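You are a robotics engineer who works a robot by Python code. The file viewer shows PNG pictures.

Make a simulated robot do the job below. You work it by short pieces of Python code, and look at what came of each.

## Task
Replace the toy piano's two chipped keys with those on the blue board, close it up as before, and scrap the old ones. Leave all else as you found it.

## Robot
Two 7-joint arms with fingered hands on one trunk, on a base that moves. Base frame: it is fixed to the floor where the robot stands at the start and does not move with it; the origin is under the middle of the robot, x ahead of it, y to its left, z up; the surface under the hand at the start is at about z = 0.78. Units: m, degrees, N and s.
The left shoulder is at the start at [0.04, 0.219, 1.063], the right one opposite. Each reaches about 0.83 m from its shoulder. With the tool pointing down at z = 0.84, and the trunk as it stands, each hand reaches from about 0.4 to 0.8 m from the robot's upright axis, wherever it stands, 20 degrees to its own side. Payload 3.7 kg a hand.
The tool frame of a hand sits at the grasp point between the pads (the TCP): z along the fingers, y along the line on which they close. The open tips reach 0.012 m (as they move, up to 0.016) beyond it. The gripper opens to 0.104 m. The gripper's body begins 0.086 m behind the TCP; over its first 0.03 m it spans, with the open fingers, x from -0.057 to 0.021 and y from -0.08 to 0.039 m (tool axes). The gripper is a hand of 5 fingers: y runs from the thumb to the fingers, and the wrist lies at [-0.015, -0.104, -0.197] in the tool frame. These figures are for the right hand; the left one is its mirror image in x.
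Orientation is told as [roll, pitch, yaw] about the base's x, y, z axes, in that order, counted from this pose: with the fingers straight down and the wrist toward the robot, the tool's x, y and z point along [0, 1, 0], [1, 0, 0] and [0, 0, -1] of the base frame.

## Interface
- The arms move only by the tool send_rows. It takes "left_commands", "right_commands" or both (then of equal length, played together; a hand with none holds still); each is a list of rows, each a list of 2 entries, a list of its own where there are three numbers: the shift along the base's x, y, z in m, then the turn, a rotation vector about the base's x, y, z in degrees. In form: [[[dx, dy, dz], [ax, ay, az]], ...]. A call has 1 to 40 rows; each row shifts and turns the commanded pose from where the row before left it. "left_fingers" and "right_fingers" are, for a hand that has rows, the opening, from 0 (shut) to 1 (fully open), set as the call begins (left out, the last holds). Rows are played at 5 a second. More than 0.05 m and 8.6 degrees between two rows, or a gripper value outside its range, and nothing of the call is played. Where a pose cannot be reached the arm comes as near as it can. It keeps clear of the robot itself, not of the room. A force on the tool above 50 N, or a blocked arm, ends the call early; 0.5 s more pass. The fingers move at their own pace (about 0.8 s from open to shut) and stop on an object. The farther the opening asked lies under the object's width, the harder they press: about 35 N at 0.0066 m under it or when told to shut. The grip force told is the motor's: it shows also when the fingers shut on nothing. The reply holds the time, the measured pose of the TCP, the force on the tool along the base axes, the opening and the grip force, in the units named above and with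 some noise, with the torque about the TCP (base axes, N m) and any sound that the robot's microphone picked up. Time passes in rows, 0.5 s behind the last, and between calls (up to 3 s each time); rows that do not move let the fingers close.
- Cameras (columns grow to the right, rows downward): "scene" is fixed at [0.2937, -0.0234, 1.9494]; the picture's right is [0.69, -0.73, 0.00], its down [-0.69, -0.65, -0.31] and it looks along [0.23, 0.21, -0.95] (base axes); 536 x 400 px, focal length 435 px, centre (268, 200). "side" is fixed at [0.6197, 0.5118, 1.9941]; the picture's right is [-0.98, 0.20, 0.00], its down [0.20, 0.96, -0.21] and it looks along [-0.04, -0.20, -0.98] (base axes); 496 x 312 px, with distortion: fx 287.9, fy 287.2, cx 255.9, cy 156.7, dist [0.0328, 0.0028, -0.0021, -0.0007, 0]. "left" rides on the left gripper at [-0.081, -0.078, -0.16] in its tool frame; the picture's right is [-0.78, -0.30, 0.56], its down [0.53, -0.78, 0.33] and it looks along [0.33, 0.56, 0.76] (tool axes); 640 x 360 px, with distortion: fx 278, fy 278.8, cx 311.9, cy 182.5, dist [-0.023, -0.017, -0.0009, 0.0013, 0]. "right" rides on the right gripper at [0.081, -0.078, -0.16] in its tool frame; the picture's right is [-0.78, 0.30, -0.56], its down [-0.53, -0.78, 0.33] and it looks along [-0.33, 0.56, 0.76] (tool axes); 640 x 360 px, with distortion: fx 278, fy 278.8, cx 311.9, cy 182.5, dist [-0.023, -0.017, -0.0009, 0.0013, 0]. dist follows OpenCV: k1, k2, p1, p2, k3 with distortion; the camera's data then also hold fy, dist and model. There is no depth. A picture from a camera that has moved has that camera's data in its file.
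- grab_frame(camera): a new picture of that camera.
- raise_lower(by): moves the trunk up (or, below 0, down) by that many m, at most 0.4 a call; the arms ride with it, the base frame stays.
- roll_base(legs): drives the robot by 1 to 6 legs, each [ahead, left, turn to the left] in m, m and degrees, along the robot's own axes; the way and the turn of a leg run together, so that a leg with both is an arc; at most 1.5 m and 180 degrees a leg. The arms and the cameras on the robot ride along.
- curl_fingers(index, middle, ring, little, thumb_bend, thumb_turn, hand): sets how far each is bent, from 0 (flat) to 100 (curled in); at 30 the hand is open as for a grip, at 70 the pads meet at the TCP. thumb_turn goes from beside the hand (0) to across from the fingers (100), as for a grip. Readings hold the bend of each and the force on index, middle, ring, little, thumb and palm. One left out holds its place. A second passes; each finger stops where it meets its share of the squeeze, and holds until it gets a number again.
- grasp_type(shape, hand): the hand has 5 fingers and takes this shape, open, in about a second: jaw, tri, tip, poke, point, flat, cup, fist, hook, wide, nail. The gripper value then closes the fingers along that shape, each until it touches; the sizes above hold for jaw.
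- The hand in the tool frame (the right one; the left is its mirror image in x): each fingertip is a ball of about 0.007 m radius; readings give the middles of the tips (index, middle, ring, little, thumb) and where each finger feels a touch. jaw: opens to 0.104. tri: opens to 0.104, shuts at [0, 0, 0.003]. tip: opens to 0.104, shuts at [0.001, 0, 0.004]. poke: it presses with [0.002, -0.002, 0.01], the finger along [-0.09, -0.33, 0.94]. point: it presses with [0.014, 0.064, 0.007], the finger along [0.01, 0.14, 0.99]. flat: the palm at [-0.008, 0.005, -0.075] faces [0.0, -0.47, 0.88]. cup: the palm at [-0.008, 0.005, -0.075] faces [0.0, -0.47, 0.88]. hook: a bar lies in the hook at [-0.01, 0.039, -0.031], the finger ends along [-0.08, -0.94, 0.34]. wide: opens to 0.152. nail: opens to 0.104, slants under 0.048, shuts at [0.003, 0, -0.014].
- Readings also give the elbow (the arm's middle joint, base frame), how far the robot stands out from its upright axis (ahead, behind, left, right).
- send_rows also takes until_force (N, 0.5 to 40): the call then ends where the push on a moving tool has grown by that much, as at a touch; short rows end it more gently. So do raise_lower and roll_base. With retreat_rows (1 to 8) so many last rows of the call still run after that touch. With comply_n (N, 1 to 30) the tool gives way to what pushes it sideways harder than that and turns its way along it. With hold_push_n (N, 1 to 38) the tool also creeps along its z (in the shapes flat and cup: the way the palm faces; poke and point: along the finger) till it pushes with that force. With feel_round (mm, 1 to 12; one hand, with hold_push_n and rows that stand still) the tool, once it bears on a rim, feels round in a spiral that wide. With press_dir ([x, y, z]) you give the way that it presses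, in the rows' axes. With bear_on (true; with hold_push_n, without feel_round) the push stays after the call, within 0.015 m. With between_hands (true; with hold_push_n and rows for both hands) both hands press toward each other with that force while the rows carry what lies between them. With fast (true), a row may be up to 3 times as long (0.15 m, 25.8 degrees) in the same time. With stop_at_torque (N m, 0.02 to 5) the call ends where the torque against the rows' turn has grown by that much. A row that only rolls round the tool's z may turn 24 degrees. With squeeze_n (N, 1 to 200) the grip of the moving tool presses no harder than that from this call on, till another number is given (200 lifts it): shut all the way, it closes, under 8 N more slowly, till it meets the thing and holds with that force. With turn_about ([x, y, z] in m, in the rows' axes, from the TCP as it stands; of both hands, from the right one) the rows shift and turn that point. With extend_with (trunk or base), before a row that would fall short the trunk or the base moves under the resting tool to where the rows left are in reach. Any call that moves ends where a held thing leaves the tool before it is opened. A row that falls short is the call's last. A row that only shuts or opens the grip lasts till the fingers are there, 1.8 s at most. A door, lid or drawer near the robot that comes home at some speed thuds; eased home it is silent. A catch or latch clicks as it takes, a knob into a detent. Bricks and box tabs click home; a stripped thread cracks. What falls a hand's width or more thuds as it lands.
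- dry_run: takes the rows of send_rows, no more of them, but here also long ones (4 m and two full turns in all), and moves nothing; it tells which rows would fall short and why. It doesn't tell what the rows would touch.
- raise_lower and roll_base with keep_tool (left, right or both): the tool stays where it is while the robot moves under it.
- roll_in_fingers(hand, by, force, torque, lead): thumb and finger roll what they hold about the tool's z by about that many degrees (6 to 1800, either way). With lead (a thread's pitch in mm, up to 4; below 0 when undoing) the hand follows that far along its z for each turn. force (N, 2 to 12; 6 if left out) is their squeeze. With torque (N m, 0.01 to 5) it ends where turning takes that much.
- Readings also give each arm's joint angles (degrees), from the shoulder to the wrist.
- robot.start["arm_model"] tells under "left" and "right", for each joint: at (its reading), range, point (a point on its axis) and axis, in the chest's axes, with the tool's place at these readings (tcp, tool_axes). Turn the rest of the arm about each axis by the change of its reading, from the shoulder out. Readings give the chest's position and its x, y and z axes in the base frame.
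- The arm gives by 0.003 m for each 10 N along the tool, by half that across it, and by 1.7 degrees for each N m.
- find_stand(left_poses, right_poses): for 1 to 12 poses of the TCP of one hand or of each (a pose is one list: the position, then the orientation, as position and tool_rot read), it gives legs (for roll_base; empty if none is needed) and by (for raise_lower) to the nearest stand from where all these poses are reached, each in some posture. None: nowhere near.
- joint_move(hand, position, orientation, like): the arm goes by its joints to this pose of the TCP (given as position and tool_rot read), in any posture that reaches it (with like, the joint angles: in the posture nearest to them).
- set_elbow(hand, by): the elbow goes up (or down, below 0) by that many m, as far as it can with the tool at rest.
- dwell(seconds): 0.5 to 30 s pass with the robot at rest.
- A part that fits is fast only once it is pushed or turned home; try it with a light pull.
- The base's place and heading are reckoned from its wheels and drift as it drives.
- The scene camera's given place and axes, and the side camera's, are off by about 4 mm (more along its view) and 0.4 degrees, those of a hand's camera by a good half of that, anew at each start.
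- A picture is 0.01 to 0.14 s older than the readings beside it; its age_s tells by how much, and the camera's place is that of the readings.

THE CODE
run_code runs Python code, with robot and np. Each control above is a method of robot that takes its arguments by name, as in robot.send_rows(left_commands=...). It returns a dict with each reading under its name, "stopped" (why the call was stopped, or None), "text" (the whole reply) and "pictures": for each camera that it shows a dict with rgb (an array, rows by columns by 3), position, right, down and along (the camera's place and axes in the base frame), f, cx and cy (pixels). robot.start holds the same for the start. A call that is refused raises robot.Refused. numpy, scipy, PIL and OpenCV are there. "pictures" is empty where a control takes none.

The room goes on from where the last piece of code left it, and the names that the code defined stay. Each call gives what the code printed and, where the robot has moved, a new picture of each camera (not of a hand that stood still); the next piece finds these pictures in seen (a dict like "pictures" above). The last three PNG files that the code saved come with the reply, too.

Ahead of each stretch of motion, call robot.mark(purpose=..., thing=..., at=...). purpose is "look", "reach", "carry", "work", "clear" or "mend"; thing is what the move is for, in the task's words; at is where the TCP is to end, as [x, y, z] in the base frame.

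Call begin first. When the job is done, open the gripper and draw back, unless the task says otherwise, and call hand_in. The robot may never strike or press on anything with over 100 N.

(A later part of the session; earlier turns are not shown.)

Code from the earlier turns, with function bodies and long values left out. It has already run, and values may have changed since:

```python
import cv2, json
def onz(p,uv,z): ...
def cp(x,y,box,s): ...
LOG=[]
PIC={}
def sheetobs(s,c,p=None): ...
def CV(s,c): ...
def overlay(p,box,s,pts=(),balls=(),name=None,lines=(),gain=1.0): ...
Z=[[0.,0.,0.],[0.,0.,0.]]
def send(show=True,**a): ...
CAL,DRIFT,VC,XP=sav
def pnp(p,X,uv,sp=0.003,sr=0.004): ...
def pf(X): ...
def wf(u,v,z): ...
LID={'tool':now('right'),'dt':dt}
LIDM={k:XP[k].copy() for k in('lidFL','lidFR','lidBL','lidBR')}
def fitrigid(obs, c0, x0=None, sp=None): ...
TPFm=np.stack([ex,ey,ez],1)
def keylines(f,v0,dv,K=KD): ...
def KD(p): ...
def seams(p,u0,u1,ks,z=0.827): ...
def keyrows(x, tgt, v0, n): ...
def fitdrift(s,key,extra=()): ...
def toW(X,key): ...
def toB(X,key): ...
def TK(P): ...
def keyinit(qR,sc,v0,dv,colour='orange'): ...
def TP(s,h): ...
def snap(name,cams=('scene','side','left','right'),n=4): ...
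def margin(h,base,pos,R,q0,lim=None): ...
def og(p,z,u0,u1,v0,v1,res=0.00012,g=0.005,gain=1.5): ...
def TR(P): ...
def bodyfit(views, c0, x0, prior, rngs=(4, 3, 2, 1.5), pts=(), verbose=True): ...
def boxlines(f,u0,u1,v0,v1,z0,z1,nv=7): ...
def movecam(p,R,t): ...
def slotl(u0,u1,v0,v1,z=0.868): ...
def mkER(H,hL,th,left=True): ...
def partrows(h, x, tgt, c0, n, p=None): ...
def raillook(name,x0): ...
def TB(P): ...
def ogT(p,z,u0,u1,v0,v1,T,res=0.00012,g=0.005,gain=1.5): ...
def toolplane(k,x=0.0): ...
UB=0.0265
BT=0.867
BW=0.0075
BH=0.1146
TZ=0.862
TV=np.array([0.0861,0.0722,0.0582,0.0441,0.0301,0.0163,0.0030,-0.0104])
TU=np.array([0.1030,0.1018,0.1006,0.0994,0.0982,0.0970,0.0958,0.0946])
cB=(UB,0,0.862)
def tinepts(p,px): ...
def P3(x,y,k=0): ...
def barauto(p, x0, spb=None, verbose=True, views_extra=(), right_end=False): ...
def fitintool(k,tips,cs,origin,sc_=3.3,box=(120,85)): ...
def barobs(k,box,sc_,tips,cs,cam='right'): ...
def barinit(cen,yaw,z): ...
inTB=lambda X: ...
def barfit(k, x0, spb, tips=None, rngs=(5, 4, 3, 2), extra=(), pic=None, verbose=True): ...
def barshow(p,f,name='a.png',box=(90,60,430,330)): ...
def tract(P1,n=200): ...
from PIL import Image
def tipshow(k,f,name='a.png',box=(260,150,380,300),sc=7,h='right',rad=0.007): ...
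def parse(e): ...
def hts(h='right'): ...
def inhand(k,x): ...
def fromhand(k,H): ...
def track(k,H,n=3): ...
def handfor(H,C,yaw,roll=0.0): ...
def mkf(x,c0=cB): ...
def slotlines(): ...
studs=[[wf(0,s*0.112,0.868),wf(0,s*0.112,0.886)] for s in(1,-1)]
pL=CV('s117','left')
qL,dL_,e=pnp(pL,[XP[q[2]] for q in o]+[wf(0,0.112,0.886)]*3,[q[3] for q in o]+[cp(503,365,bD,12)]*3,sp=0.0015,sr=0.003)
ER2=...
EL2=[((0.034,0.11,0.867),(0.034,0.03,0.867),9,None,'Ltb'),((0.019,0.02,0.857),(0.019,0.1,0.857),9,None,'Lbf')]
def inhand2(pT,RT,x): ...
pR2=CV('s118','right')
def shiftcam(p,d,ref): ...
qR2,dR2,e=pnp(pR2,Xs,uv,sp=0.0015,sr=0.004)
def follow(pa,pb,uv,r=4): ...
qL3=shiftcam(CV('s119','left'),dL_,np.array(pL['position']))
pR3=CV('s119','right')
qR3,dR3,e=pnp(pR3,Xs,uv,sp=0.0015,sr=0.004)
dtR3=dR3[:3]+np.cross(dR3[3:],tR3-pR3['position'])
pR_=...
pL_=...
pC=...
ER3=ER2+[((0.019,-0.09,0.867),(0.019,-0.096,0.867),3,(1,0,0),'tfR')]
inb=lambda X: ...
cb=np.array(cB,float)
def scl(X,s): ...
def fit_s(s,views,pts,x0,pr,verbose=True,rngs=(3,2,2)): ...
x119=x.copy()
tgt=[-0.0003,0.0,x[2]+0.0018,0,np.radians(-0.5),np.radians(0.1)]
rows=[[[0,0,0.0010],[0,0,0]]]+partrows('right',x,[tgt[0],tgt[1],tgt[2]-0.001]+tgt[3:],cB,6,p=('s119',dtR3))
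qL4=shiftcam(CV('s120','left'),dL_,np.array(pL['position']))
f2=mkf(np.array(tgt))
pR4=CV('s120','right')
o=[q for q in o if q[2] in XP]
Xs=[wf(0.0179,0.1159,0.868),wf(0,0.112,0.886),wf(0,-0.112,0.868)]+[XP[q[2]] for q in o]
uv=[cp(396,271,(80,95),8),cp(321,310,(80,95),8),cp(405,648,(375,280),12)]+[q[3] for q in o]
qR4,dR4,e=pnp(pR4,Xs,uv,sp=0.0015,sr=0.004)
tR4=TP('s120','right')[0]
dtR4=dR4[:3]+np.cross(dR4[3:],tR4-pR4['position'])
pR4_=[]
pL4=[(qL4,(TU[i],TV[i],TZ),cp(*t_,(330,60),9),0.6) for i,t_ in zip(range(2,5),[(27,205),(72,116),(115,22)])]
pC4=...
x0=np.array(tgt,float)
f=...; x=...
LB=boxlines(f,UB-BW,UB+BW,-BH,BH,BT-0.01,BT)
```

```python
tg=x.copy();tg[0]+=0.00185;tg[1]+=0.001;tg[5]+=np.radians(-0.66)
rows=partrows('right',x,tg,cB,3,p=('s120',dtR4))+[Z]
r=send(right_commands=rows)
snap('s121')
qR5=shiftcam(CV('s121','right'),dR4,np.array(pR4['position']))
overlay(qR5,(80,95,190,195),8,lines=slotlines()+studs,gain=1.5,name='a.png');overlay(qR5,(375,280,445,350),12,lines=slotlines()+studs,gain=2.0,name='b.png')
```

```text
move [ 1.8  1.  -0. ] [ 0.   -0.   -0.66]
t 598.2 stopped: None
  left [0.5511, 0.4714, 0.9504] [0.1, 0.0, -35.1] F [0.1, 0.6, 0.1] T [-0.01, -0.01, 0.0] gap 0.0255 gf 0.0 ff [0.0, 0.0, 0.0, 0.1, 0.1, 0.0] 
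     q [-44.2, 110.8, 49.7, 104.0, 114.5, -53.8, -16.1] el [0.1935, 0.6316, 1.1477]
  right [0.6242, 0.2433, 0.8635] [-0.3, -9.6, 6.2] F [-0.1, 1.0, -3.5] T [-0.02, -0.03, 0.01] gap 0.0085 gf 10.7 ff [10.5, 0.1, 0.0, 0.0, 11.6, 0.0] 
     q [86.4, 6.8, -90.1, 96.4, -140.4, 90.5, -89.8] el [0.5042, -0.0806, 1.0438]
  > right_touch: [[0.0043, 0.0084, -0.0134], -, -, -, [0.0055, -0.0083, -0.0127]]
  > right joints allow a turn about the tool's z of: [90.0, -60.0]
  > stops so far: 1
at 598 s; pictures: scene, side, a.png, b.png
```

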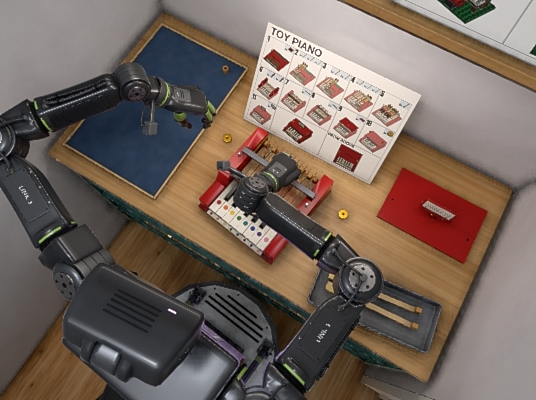

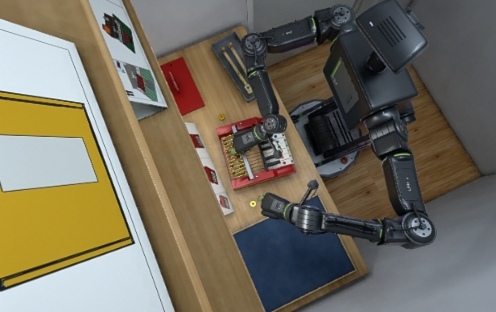

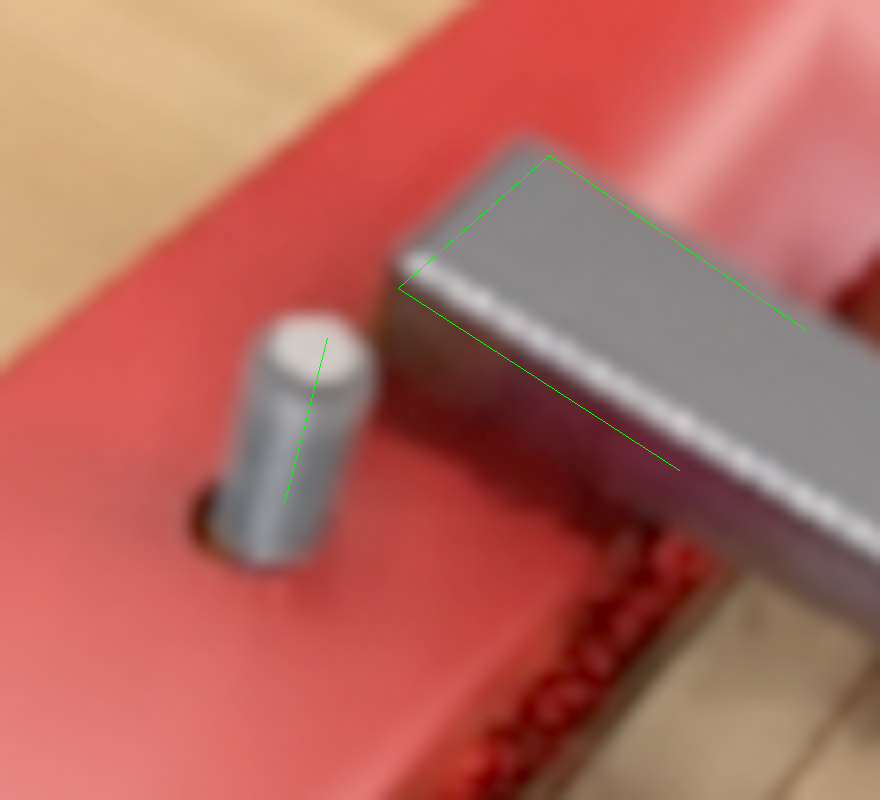

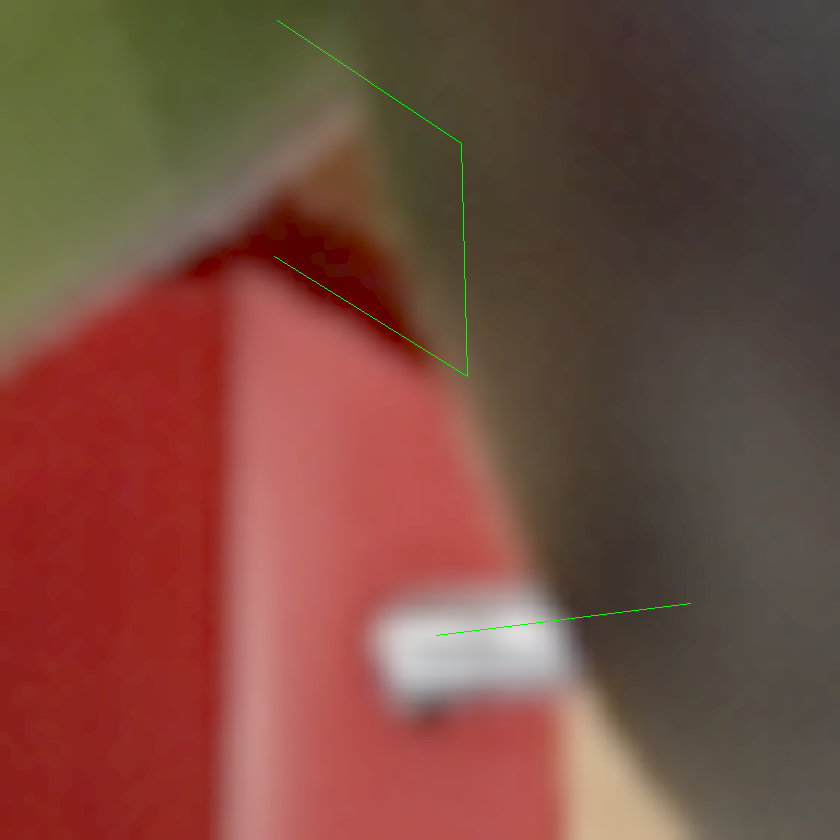

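```python
def relocR(k,clicks):
    p_=CV(k,'right');o=sheetobs(k,'right',p_);o=[q for q in o if q[2] in XP]
    q,d,e=pnp(p_,[c[0] for c in clicks]+[XP[q[2]] for q in o],[c[1] for c in clicks]+[q[3] for q in o],sp=0.0015,sr=0.004);t=TP(k,'right')[0];dt=d[:3]+np.cross(d[3:],t-p_['position'])
    print('reloc',(TPFm.T@dt*1e3).round(2),np.degrees(d[3:]).round(2),'rms %.2f'%e,len(o));return q,d,dt,p_
qR5,dR5,dtR5,pR5=relocR('s121',[(wf(0,0.112,0.886),cp(314,349,(80,95),8))]*2+[(wf(0,-0.112,0.868),cp(428,655,(375,280),12))])
for z_ in (0.870,): print(z_,'bottom edge: right',(pf(onz(qR5,cp(335,212,(375,280),12),z_))*1e3).round(1),'left',(pf(onz(qR5,cp(745,568,(80,95),8),z_))*1e3).round(1),(pf(onz(qR5,cp(875,640,(80,95),8),z_))*1e3).round(1))
print('right slot front edge',(pf(onz(qR5,cp(330,312,(375,280),12),0.868))*1e3).round(1))
print('top corners',(pf(onz(qR5,cp(525,128,(80,95),8),0.878))*1e3).round(1),(pf(onz(qR5,cp(390,260,(80,95),8),0.878))*1e3).round(1))
print('s118 same: ',(pf(onz(qR2,cp(522,132,(80,95),8),0.8798))*1e3).round(1),(pf(onz(qR2,cp(388,265,(80,95),8),0.8798))*1e3).round(1))
A=[PIC[k]['right']['rgb'].astype(float) for k in('s118','s121')]
Image.fromarray(cv2.resize(np.dstack([A[0].mean(2),A[1].mean(2),A[1].mean(2)])[80:330,110:430].astype(np.uint8),None,fx=3.5,fy=3.5,interpolation=cv2.INTER_CUBIC)).save('a.png')
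```

```text
reloc [ 2.42  1.5  -0.21] [-0.14 -0.45  0.2 ] rms 0.12 2
0.87 bottom edge: right [  23.2 -100.4  870. ] left [ 13.8  88.9 870. ] [ 14.5  79.5 870. ]
right slot front edge [  17.8 -102.4  868. ]
top corners [ 28.  116.1 878. ] [ 13.4 115.4 878. ]
s118 same:  [ 35.3 115.6 879.8] [ 20.5 115.6 879.8]
at 598 s; pictures: a.png
```

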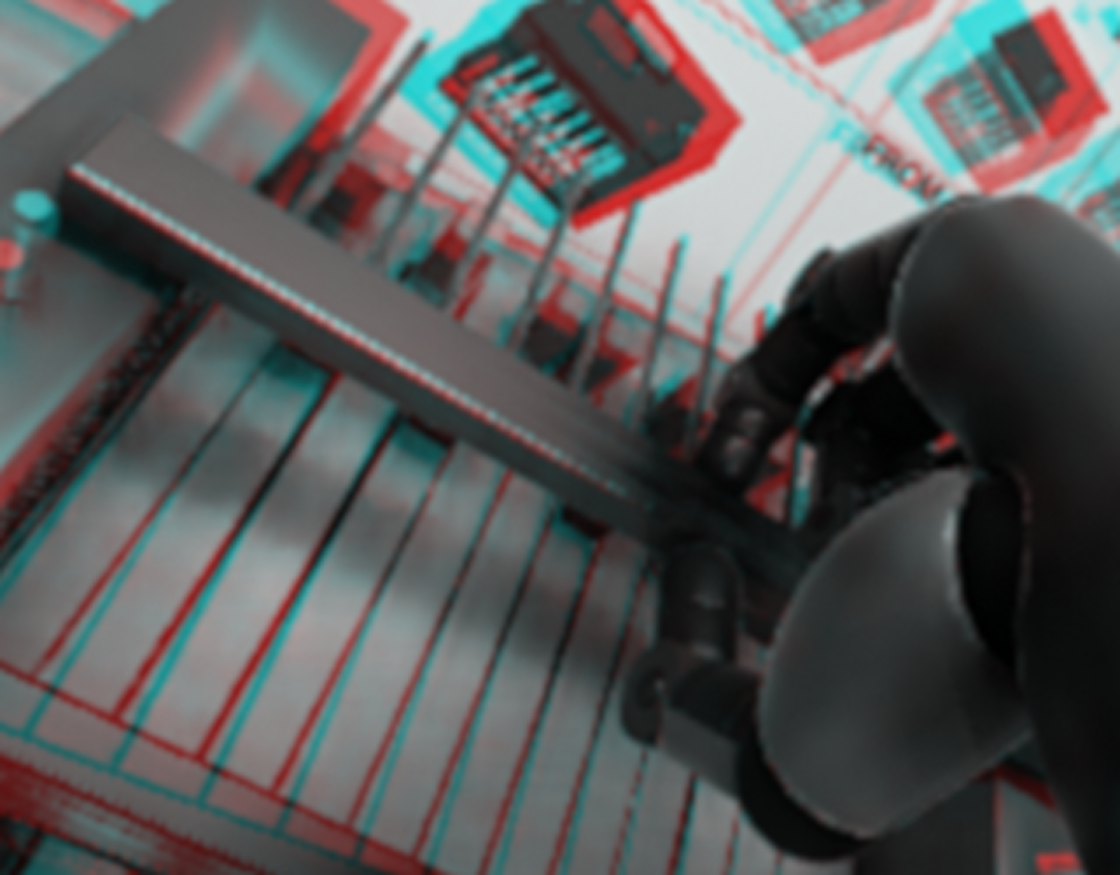

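```python
xa=np.array([-0.0005,0.001,0.0118,0,0,np.radians(3.0)]);tg=np.array([-0.0002,-0.0002,0.0122,0,0,0])
rows=partrows('right',xa,tg,cB,6,p=('s121',dtR5))+[Z]*2
r=send(right_commands=rows)
snap('s122')
qR6=shiftcam(CV('s122','right'),dR5,np.array(pR5['position']));qL6=shiftcam(CV('s122','left'),dL_,np.array(pL['position']))
overlay(qR6,(80,95,190,195),8,lines=slotlines()+studs,gain=1.5,name='a.png');overlay(qR6,(375,280,445,350),12,gain=2.0,name='b.png');overlay(qL6,(330,60,430,150),9,lines=slotlines()+studs,gain=1.5,name='c.png')
```

```text
move [-0.1 -1.4  0.4] [ 0.  0. -3.]
t 599.9 stopped: None
  left [0.5511, 0.4714, 0.9505] [0.1, 0.0, -35.1] F [0.0, -0.6, 0.3] T [0.01, 0.02, -0.01] gap 0.0255 gf 0.1 ff [0.0, 0.1, 0.1, 0.0, 0.0, 0.1] 
     q [-44.2, 110.8, 49.7, 104.0, 114.5, -53.8, -16.1] el [0.1935, 0.6316, 1.1477]
  right [0.6241, 0.2421, 0.8648] [-0.4, -9.8, 3.6] F [0.2, 0.2, -2.1] T [-0.03, 0.0, 0.04] gap 0.0085 gf 11.1 ff [11.0, 0.0, 0.0, 0.1, 12.2, 0.0] 
     q [86.5, 5.9, -90.1, 95.6, -140.4, 92.7, -87.8] el [0.5029, -0.0753, 1.0433]
  > left_mean force: [-0.24, -0.29, 0.08]
  > right_mean force: [-0.38, -0.24, -3.05]
  > right_touch: [[0.0037, 0.0076, -0.0131], -, -, -, [0.0048, -0.0081, -0.0125]]
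  > right joints allow a turn about the tool's z of: [90.0, -70.0]
  > stops so far: 1
at 600 s; pictures: scene, side, a.png, b.png, c.png
```

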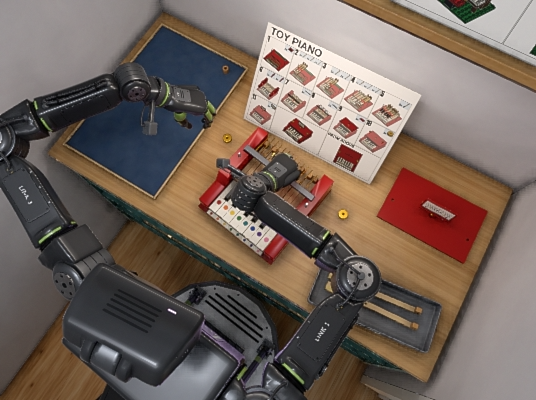

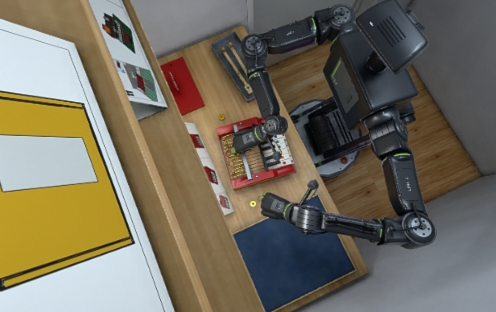

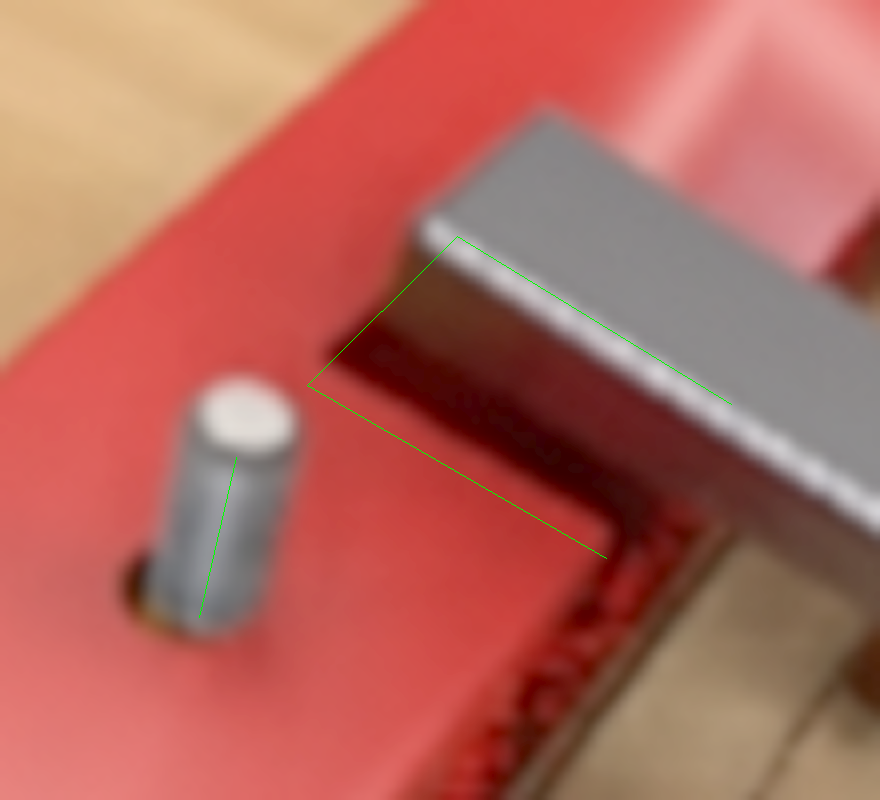

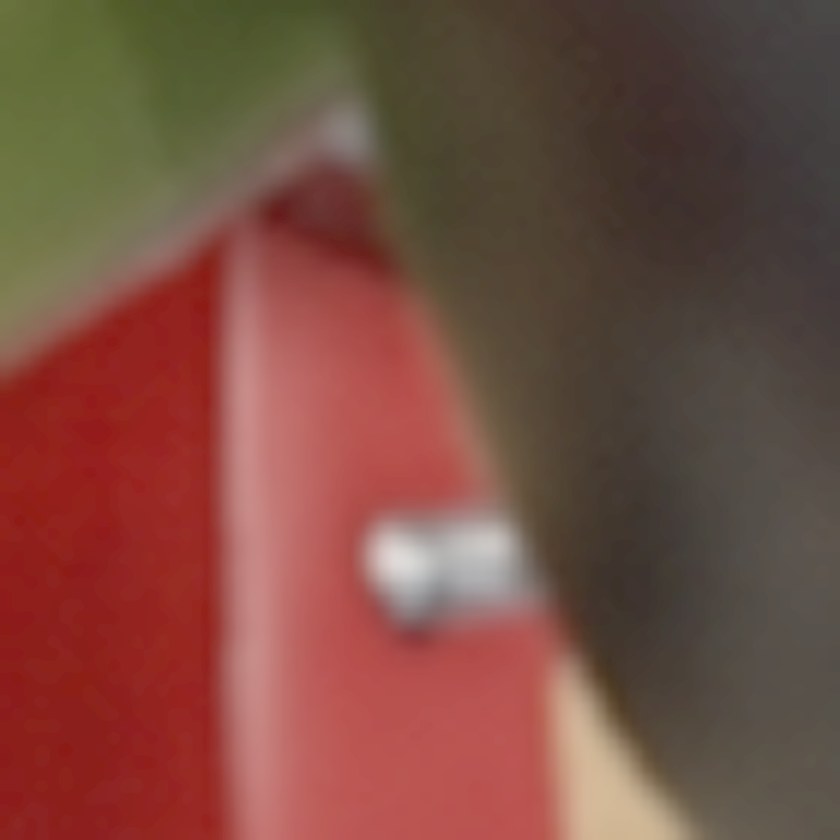

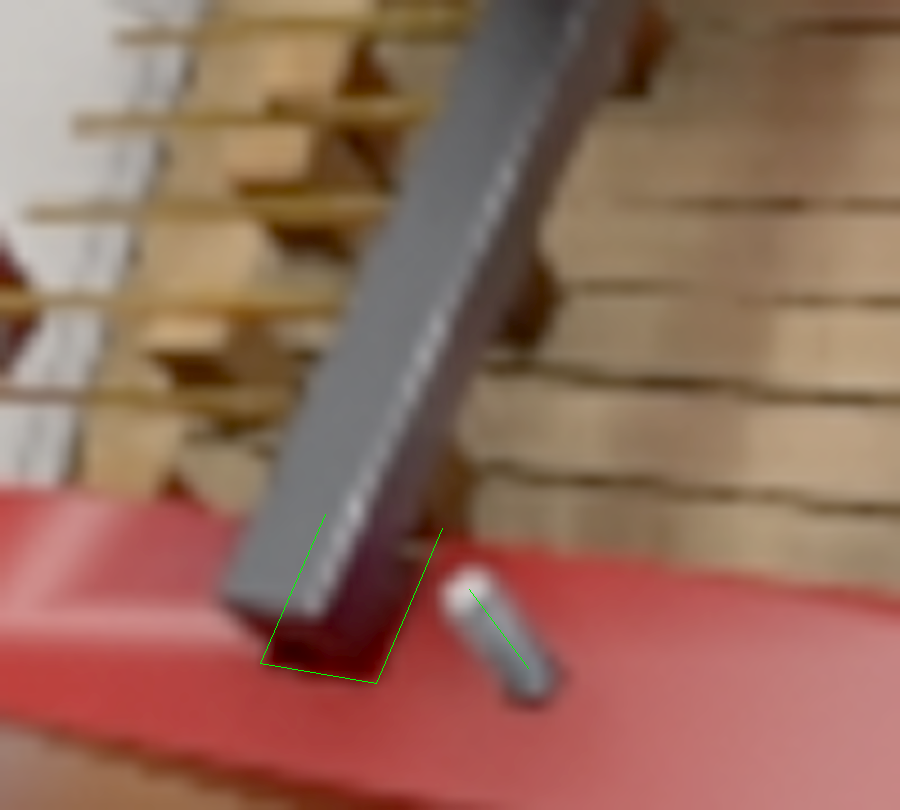

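```python
rows=[[[0,0,-0.0007],[0,0,0]]]*7+[Z]*3
r=send(right_commands=rows);hts()
snap('s123')
qR7=shiftcam(CV('s123','right'),dR2,np.array(pR2['position']));qL7=shiftcam(CV('s123','left'),dL_,np.array(pL['position']))
overlay(qR7,(80,90,190,190),8,gain=1.7,name='a.png');overlay(qR7,(375,280,445,350),12,gain=2.0,name='b.png');overlay(qL7,(330,60,430,150),9,lines=slotlines()+studs,gain=1.5,name='c.png')
```

```text
t 602.0 stopped: None
  left [0.5511, 0.4713, 0.9505] [0.1, 0.0, -35.1] F [-0.1, -1.0, 0.0] T [0.02, 0.02, 0.01] gap 0.0255 gf 0.1 ff [0.0, 0.1, 0.1, 0.0, 0.1, 0.0] 
     q [-44.2, 110.8, 49.7, 104.0, 114.5, -53.8, -16.1] el [0.1935, 0.6316, 1.1477]
  right [0.6237, 0.2423, 0.8587] [-0.7, -9.7, 3.4] F [-0.9, -0.4, -2.7] T [-0.05, 0.02, 0.0] gap 0.0085 gf 10.3 ff [11.5, 0.0, 0.0, 0.0, 12.7, 0.0] 
     q [86.2, 5.5, -90.5, 95.2, -140.6, 92.6, -87.6] el [0.502, -0.0704, 1.0391]
  > left_mean force: [0.28, -0.03, -0.22]
  > right_mean force: [0.4, -0.35, -2.99]
  > right_touch: [[0.0038, 0.0076, -0.013], -, -, -, [0.005, -0.0089, -0.0118]]
  > right joints allow a turn about the tool's z of: [80.0, -70.0]
  > stops so far: 1
ball z [872.5 872.1] touch z [872.7, 868.8]
at 602 s; pictures: scene, right, side, a.png, b.png, c.png
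```

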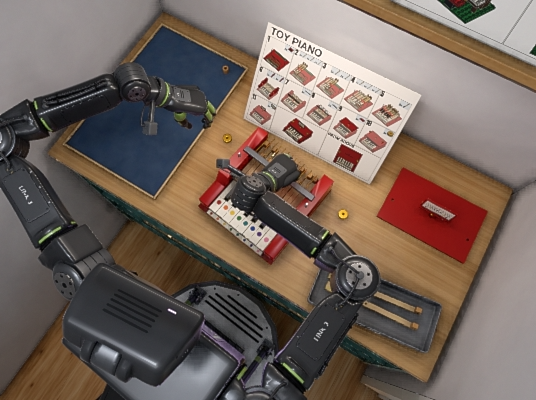

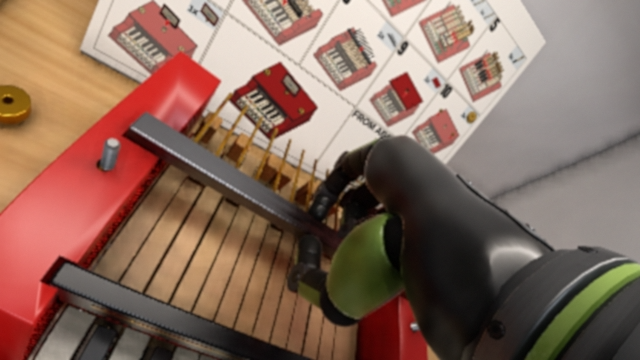

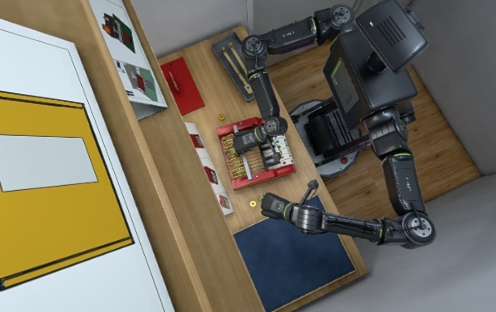

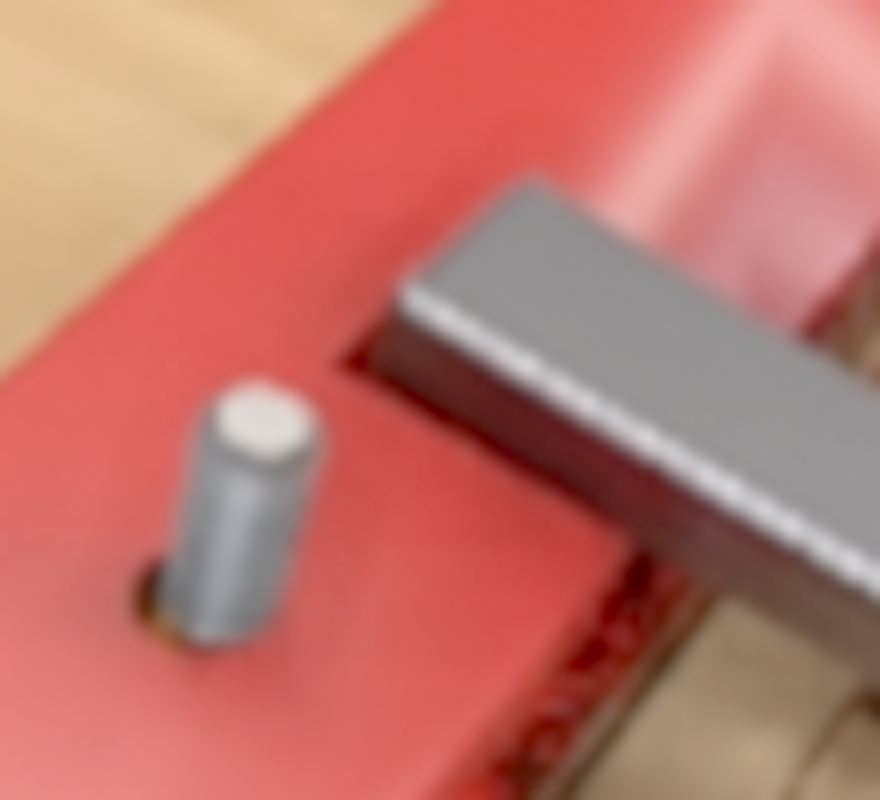

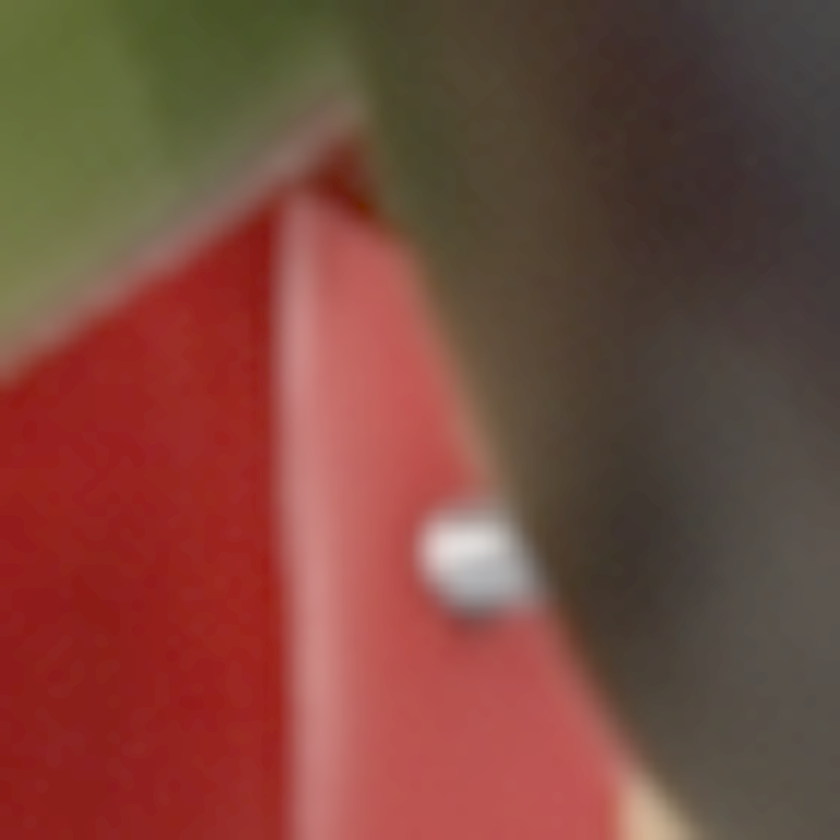

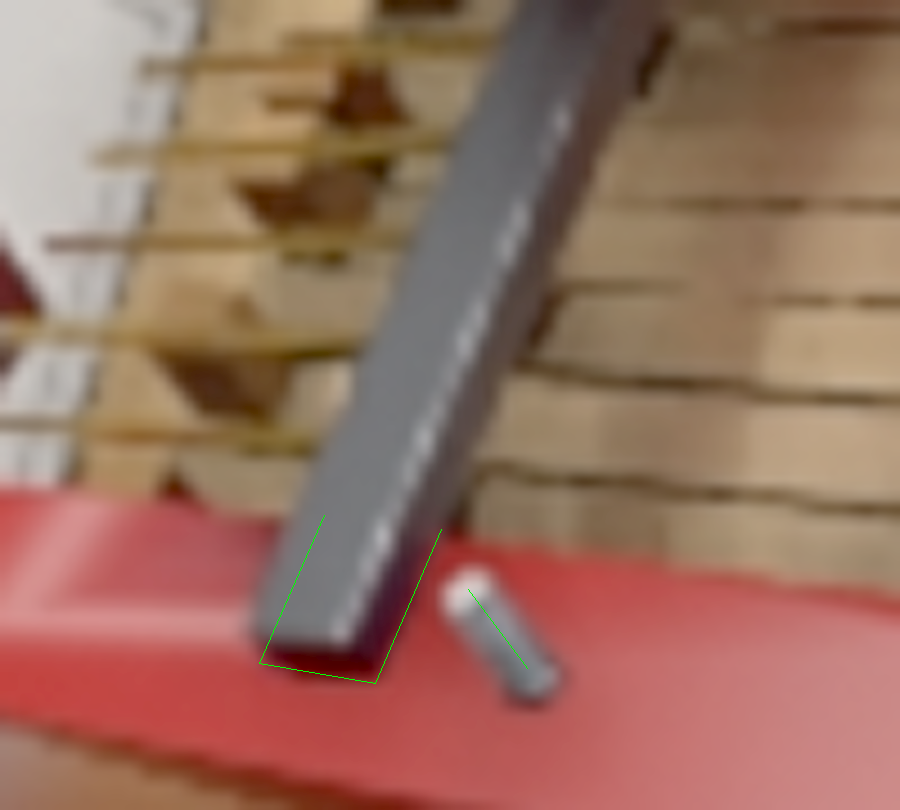

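```python
rows=[[[0,0,-0.0012],[0,0,0]]]*9
r=send(right_commands=rows,until_force=3.5);hts()
snap('s124')
qR7=shiftcam(CV('s124','right'),dR2,np.array(pR2['position']));qL7=shiftcam(CV('s124','left'),dL_,np.array(pL['position']))
overlay(qR7,(70,60,445,350),3,gain=1.5,name='a.png');overlay(qL7,(300,0,460,160),6,lines=slotlines()+studs,gain=1.5,name='c.png')
```

```text
t 604.5 stopped: stopped in row 9 (right hand): the force on the tool changed by as much as was asked; the commanded pose now lies on the row's line, as far along as the tool got
  left [0.5511, 0.4713, 0.9504] [0.1, 0.0, -35.1] F [0.3, 0.6, -1.1] T [0.0, -0.02, 0.01] gap 0.0255 gf 0.0 ff [0.0, 0.0, 0.0, 0.1, 0.1, 0.1] 
     q [-44.2, 110.9, 49.7, 103.9, 114.6, -53.8, -16.1] el [0.1935, 0.6316, 1.1477]
  right [0.6237, 0.2422, 0.8512] [-0.7, -9.7, 3.4] F [-1.3, 0.4, -1.9] T [-0.03, 0.02, 0.04] gap 0.009 gf 11.5 ff [12.4, 0.0, 0.0, 0.0, 14.3, 0.0] 
     q [85.5, 5.5, -91.4, 94.9, -141.4, 91.9, -87.1] el [0.5015, -0.0733, 1.0362]
  > right_touch: [[0.0035, 0.0079, -0.0138], -, -, -, [0.0048, -0.0089, -0.0125]]
  > right joints allow a turn about the tool's z of: [80.0, -70.0]
  > stops so far: 1
  > stopped in row 9 (right hand): the force on the tool changed by as much as was asked; the commanded pose now lies on the row's line, as far along as the tool got
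ball z [865.  864.6] touch z [866.1, 862.0]
at 604 s; pictures: scene, right, side, a.png, c.png
```

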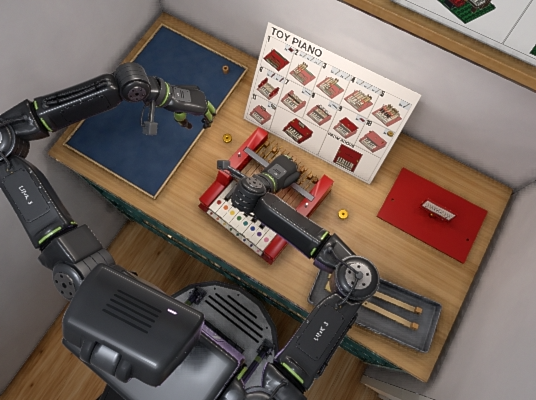

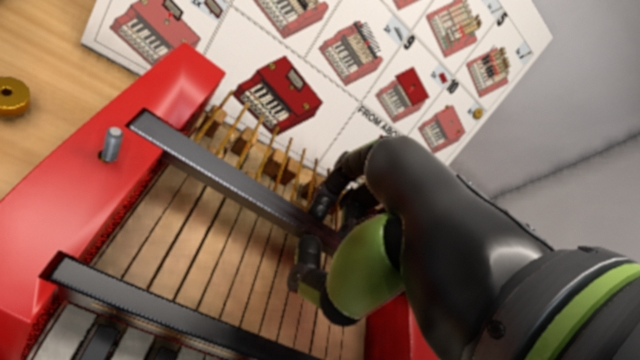

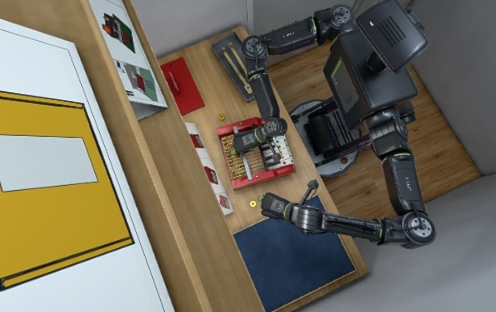

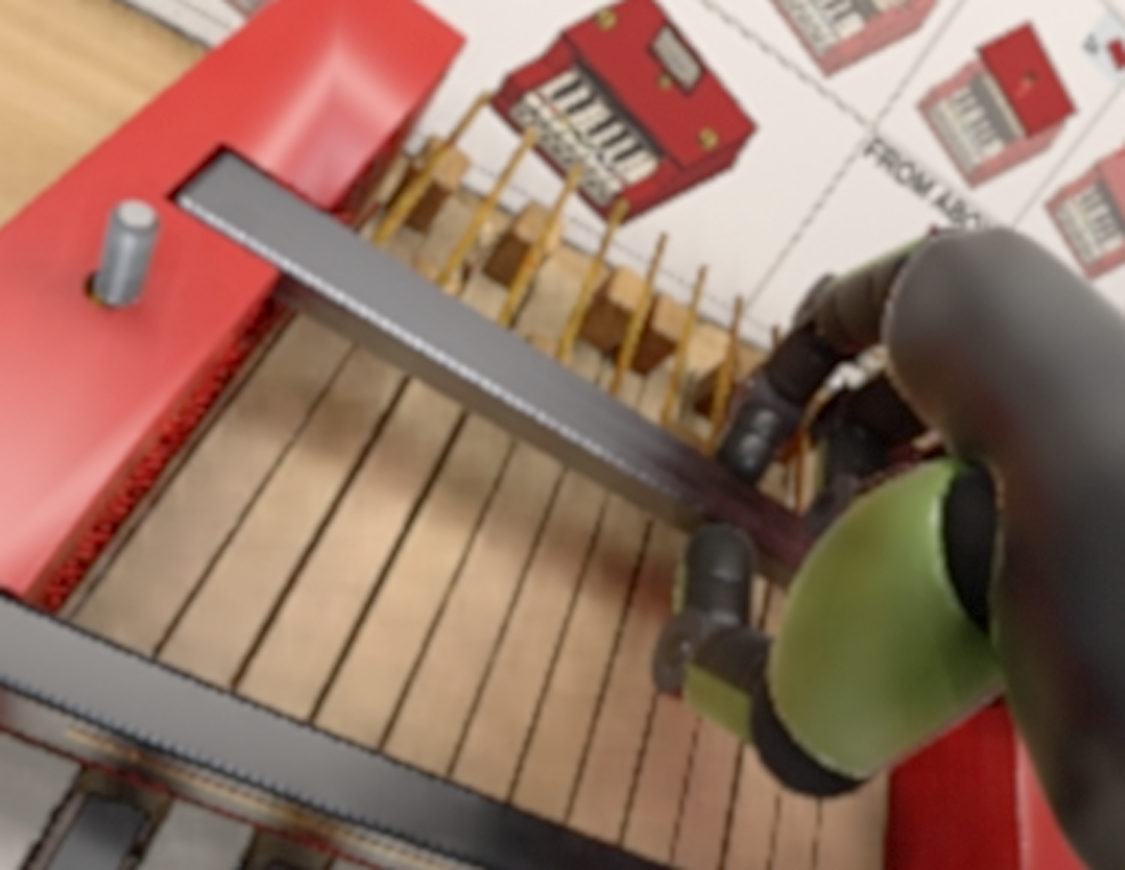

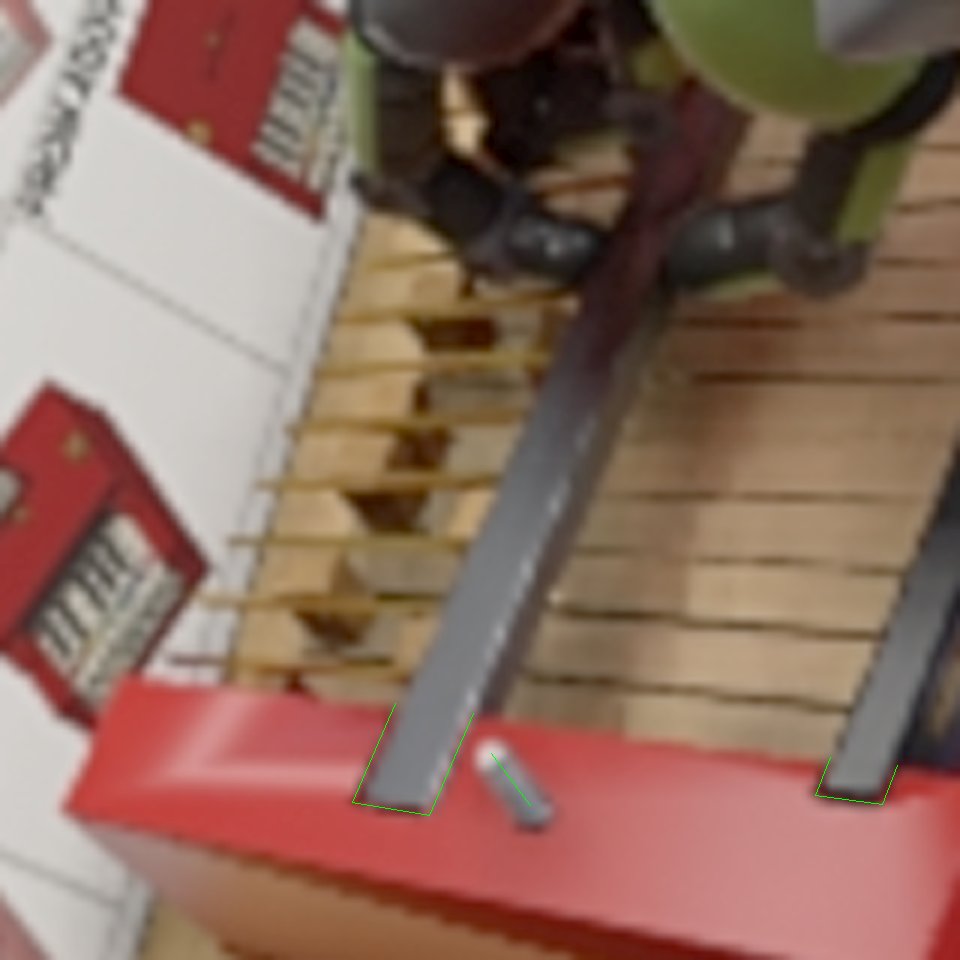

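```python
print(LID); print(LIDM)
for k in ('lidFL','lidFR','lidBL','lidBR','nutL','nutR'): print(k,XP[k],pf(XP[k]))
overlay(CV('s115','right'),(250,30,500,200),4,gain=1.3,name='a.png');overlay(CV('s124','scene'),(360,155,500,275),7,gain=1.3,name='b.png');overlay(CV('s124','side'),(150,45,220,125),10,gain=1.3,name='c.png')
print([k for k in PIC.keys()][:60])
```

```text
{'tool': (array([0.6069, 0.2481, 0.9393]), array([[-0.0801,  0.9968, -0.0005],
       [ 0.9968,  0.0801,  0.0047],
       [ 0.0048, -0.0001, -1.    ]])), 'dt': array([-0.0001, -0.0006, -0.0001]), 'place': (array([ 0.8392, -0.1234,  0.8505]), array([[-0.1694,  0.9855,  0.001 ],
       [ 0.9855,  0.1694,  0.0079],
       [ 0.0076,  0.0023, -1.    ]]))}
{'lidFL': array([0.5167, 0.3701, 0.8755]), 'lidFR': array([0.5387, 0.1114, 0.8754]), 'lidBL': array([0.6856, 0.3842, 0.8755]), 'lidBR': array([0.7073, 0.126 , 0.8754]), 'holeL': array([0.5829, 0.358 , 0.8754]), 'holeR': array([0.6022, 0.1348, 0.8754]), 'papTL': array([0.6014, 0.2864, 0.9496]), 'papBL': array([0.6012, 0.2867, 0.907 ]), 'papTR': array([0.6085, 0.2081, 0.9482]), 'papBR': array([0.6084, 0.2077, 0.9056]), 'blue': array([0.605 , 0.2479, 0.924 ])}
lidFL [0.5167 0.3701 0.8755] [-0.0649  0.1297  0.8755]
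lidFR [0.5387 0.1114 0.8754] [-0.0653 -0.1298  0.8754]
lidBL [0.6856 0.3842 0.8755] [0.1046 0.1292 0.8755]
lidBR [0.7073 0.126  0.8754] [ 0.1039 -0.1299  0.8754]
nutL [0.583  0.3582 0.8894] [0.0001 0.1122 0.8894]
nutR [0.6022 0.1346 0.8893] [-0.0001 -0.1122  0.8893]
['s0', 's1', 's2', 's3', 's4', 's5', 's6', 's7', 's8', 's9', 's10', 's11', 's12', 's13', 's14', 's15', 's16', 's17', 's18', 's19', 's20', 's21', 's22', 's23', 's24', 's25', 's26', 's27', 's28', 's29', 's30', 's31', 's32', 's33', 's34', 's35', 's36', 's37', 's38', 's39', 's40', 's41', 's42', 's43', 's44', 's45', 's46', 's47', 's48', 's49', 's50', 's51', 's52', 's53', 's54', 's55', 's56', 's57', 's58', 's59']
at 604 s; pictures: a.png, b.png, c.png
```

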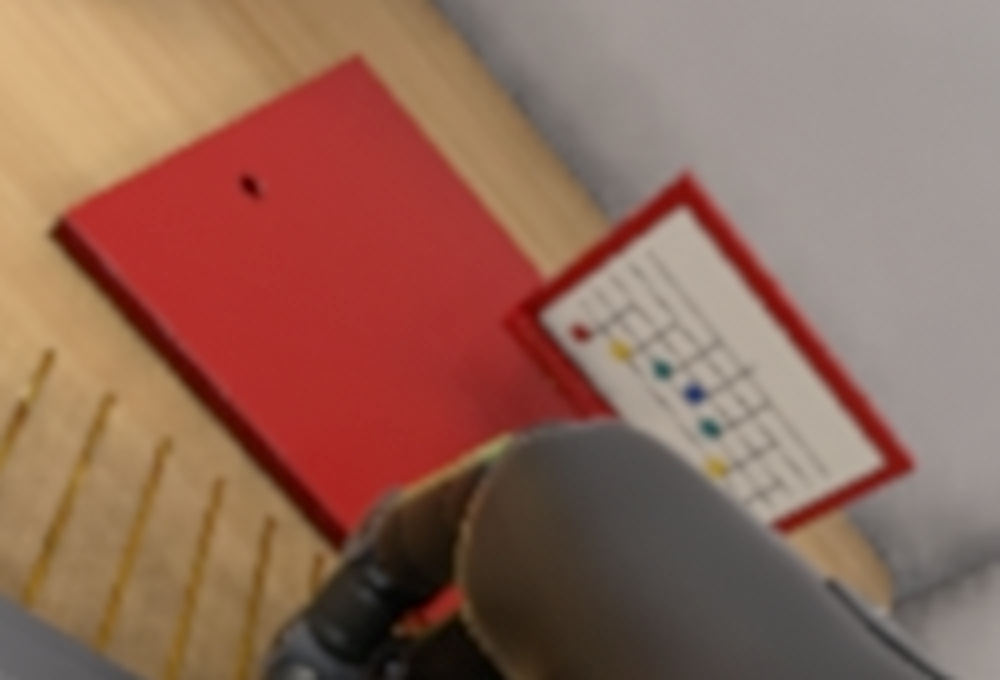

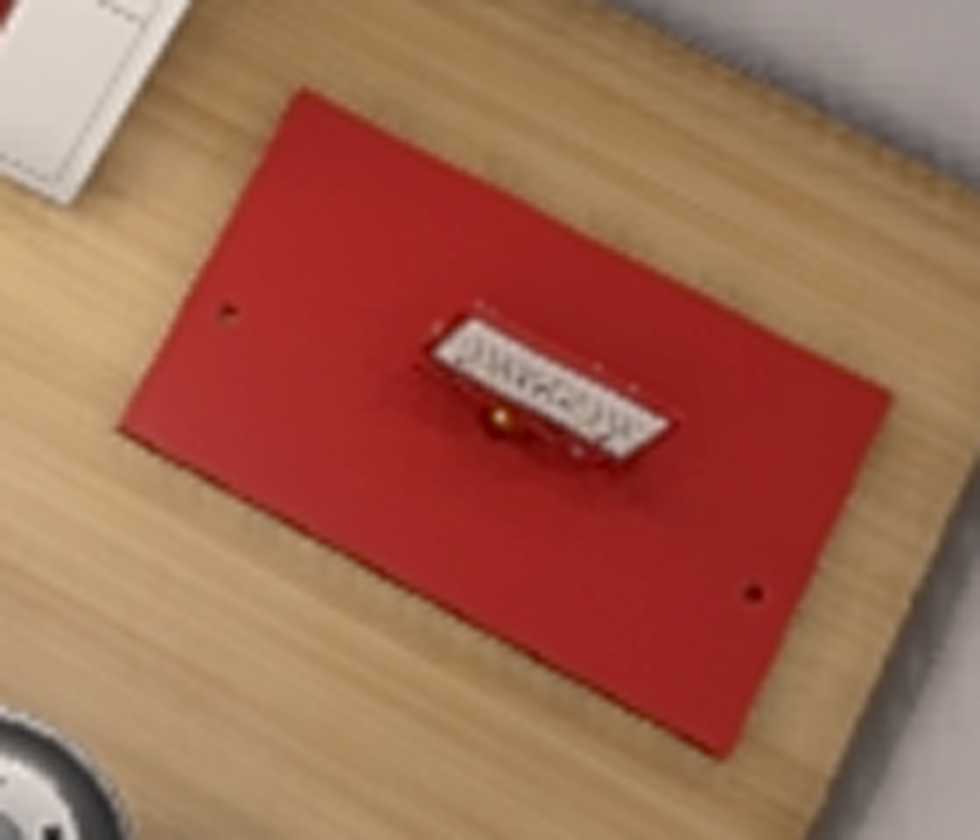

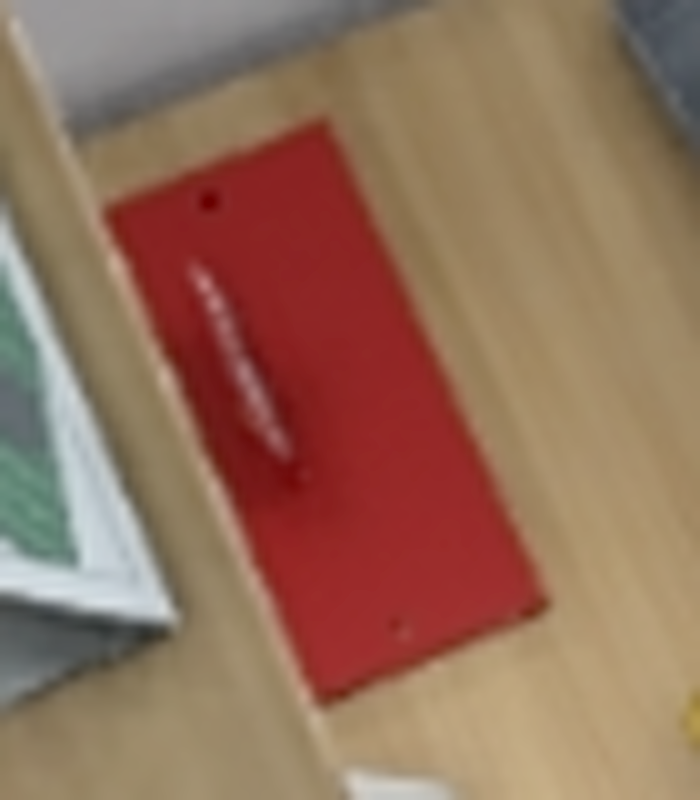

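```python
pa=CV('s115','right');pb=CV('s124','scene');pc=CV('s124','side')
obs=[(pa,LIDM[k],cp(*t,(250,30),4)) for k,t in dict(lidFL=(60,216),lidBL=(358,52),holeL=(251,186),papTL=(684,205),papBL=(536,317),papTR=(888,464),blue=(695,393)).items()]
obs+=[(pb,LIDM[k],cp(*t,(360,155),7)) for k,t in dict(lidFL=(117,425),lidBL=(303,85),lidBR=(895,395),lidFR=(724,758),holeL=(228,313),holeR=(753,594),papTL=(470,314),papTR=(676,422),papBL=(430,355),papBR=(623,462)).items()]
obs+=[(pc,LIDM[k],cp(*t,(150,45),10)) for k,t in dict(lidFL=(551,600),lidFR=(327,115),holeR=(209,201),holeL=(400,629)).items()]
cL=wf(0.0145,0,0.938)
x0=np.array([0.24,-0.371,-0.0875,0,0,np.radians(5.7)])
xl,fl,res=fitrigid(obs,cL,x0,np.array([0.05,0.05,0.002,0.002,0.002,0.1]));print((xl[:3]*1e3).round(1),np.degrees(xl[3:]).round(2),res[:-6].reshape(-1,2).tolist())
GL=fl(cL);print('grip',GL,'yaw',4.95+np.degrees(xl[5]))
print('stand pts',{k:(pf(LIDM[k])*1e3).round(1).tolist() for k in LIDM})
for e in LOG[31:39]:
    d=parse(e);print(d['clock'],d['right_position'],d['right_tool_rot'],d['right_joint angles'],d.get('robot x, y, heading'),d.get('chest position'),d['right_elbow'])
```

```text
[ 238.5 -370.2  -87.8] [-0.05 -0.07  8.36] [[-0.1, -0.7], [0.3, 0.3], [-0.0, 0.8], [0.3, -0.2], [1.1, -0.7], [-1.1, 0.1], [-0.3, 0.1], [0.0, 0.5], [-0.4, 0.2], [-0.1, -0.1], [0.7, 0.3], [0.1, 0.4], [-0.3, -0.2], [0.4, 1.0], [-1.3, 0.3], [0.5, -0.0], [-0.1, -1.0], [-0.1, -0.0], [-0.1, -0.3], [-0.2, -0.1], [-0.1, -0.5]]
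grip [ 0.8455 -0.1225  0.8502] yaw 13.305296169289942
stand pts {'lidFL': [-64.9, 129.7, 875.5], 'lidFR': [-65.3, -129.8, 875.4], 'lidBL': [104.6, 129.2, 875.5], 'lidBR': [103.9, -129.9, 875.4], 'holeL': [-0.0, 112.0, 875.4], 'holeR': [0.0, -112.0, 875.4], 'papTL': [12.3, 39.0, 949.6], 'papBL': [12.1, 39.4, 907.0], 'papTR': [12.6, -39.6, 948.2], 'papBR': [12.4, -39.9, 905.6], 'blue': [12.5, 0.4, 924.0]}
314.5 [0.6061, 0.2502, 0.9818] [-0.4, 0.0, 5.2] [127.3, -3.2, -111.4, 84.7, -87.6, 68.1, -93.8] [0.1218, 0.1073, 3.7] [0.1249, 0.1114, 1.0594] [0.4326, -0.0517, 1.2412]
319.8 [0.6067, 0.2491, 0.9397] [0.2, 0.0, 4.7] [118.9, -1.7, -108.4, 87.8, -97.9, 70.9, -88.4] [0.1218, 0.1073, 3.7] [0.125, 0.1113, 1.0597] [0.4603, -0.0561, 1.2064]
321.1 [0.6079, 0.2485, 0.9392] [0.3, 0.0, 4.5] [118.8, -1.6, -108.5, 87.8, -98.0, 70.8, -88.3] [0.1218, 0.1073, 3.7] [0.1254, 0.1114, 1.0597] [0.4603, -0.0561, 1.2064]
323.4 [0.608, 0.2497, 0.9695] [0.3, 0.1, 4.6] [121.1, -1.1, -106.1, 86.1, -95.1, 73.0, -91.7] [0.1218, 0.1073, 3.7] [0.1252, 0.1114, 1.0597] [0.4538, -0.0643, 1.2161]
330.0 [0.8393, -0.1219, 0.8796] [0.4, -0.1, 9.7] [99.7, 34.2, -107.4, 54.5, -86.3, 48.9, -163.3] [0.1218, 0.1073, 3.7] [0.1264, 0.1102, 1.0591] [0.4591, -0.2492, 1.0988]
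332.4 [0.841, -0.1217, 0.85] [0.4, -0.2, 9.7] [96.8, 34.0, -107.6, 54.2, -87.4, 46.0, -162.7] [0.1218, 0.1073, 3.7] [0.1262, 0.1103, 1.0591] [0.4639, -0.2505, 1.083]
332.9 [0.841, -0.1217, 0.85] [0.4, -0.2, 9.7] [96.8, 34.0, -107.6, 54.2, -87.4, 46.0, -162.7] [0.1218, 0.1073, 3.7] [0.1263, 0.1103, 1.0591] [0.4639, -0.2505, 1.083]
335.5 [0.8393, -0.1236, 0.8508] [0.4, -0.1, 9.7] [96.8, 34.1, -107.7, 54.5, -87.5, 46.0, -162.5] [0.1218, 0.1073, 3.7] [0.126, 0.1103, 1.0591] [0.4616, -0.2489, 1.0858]
at 604 s; pictures: none, as the robot has not moved
```

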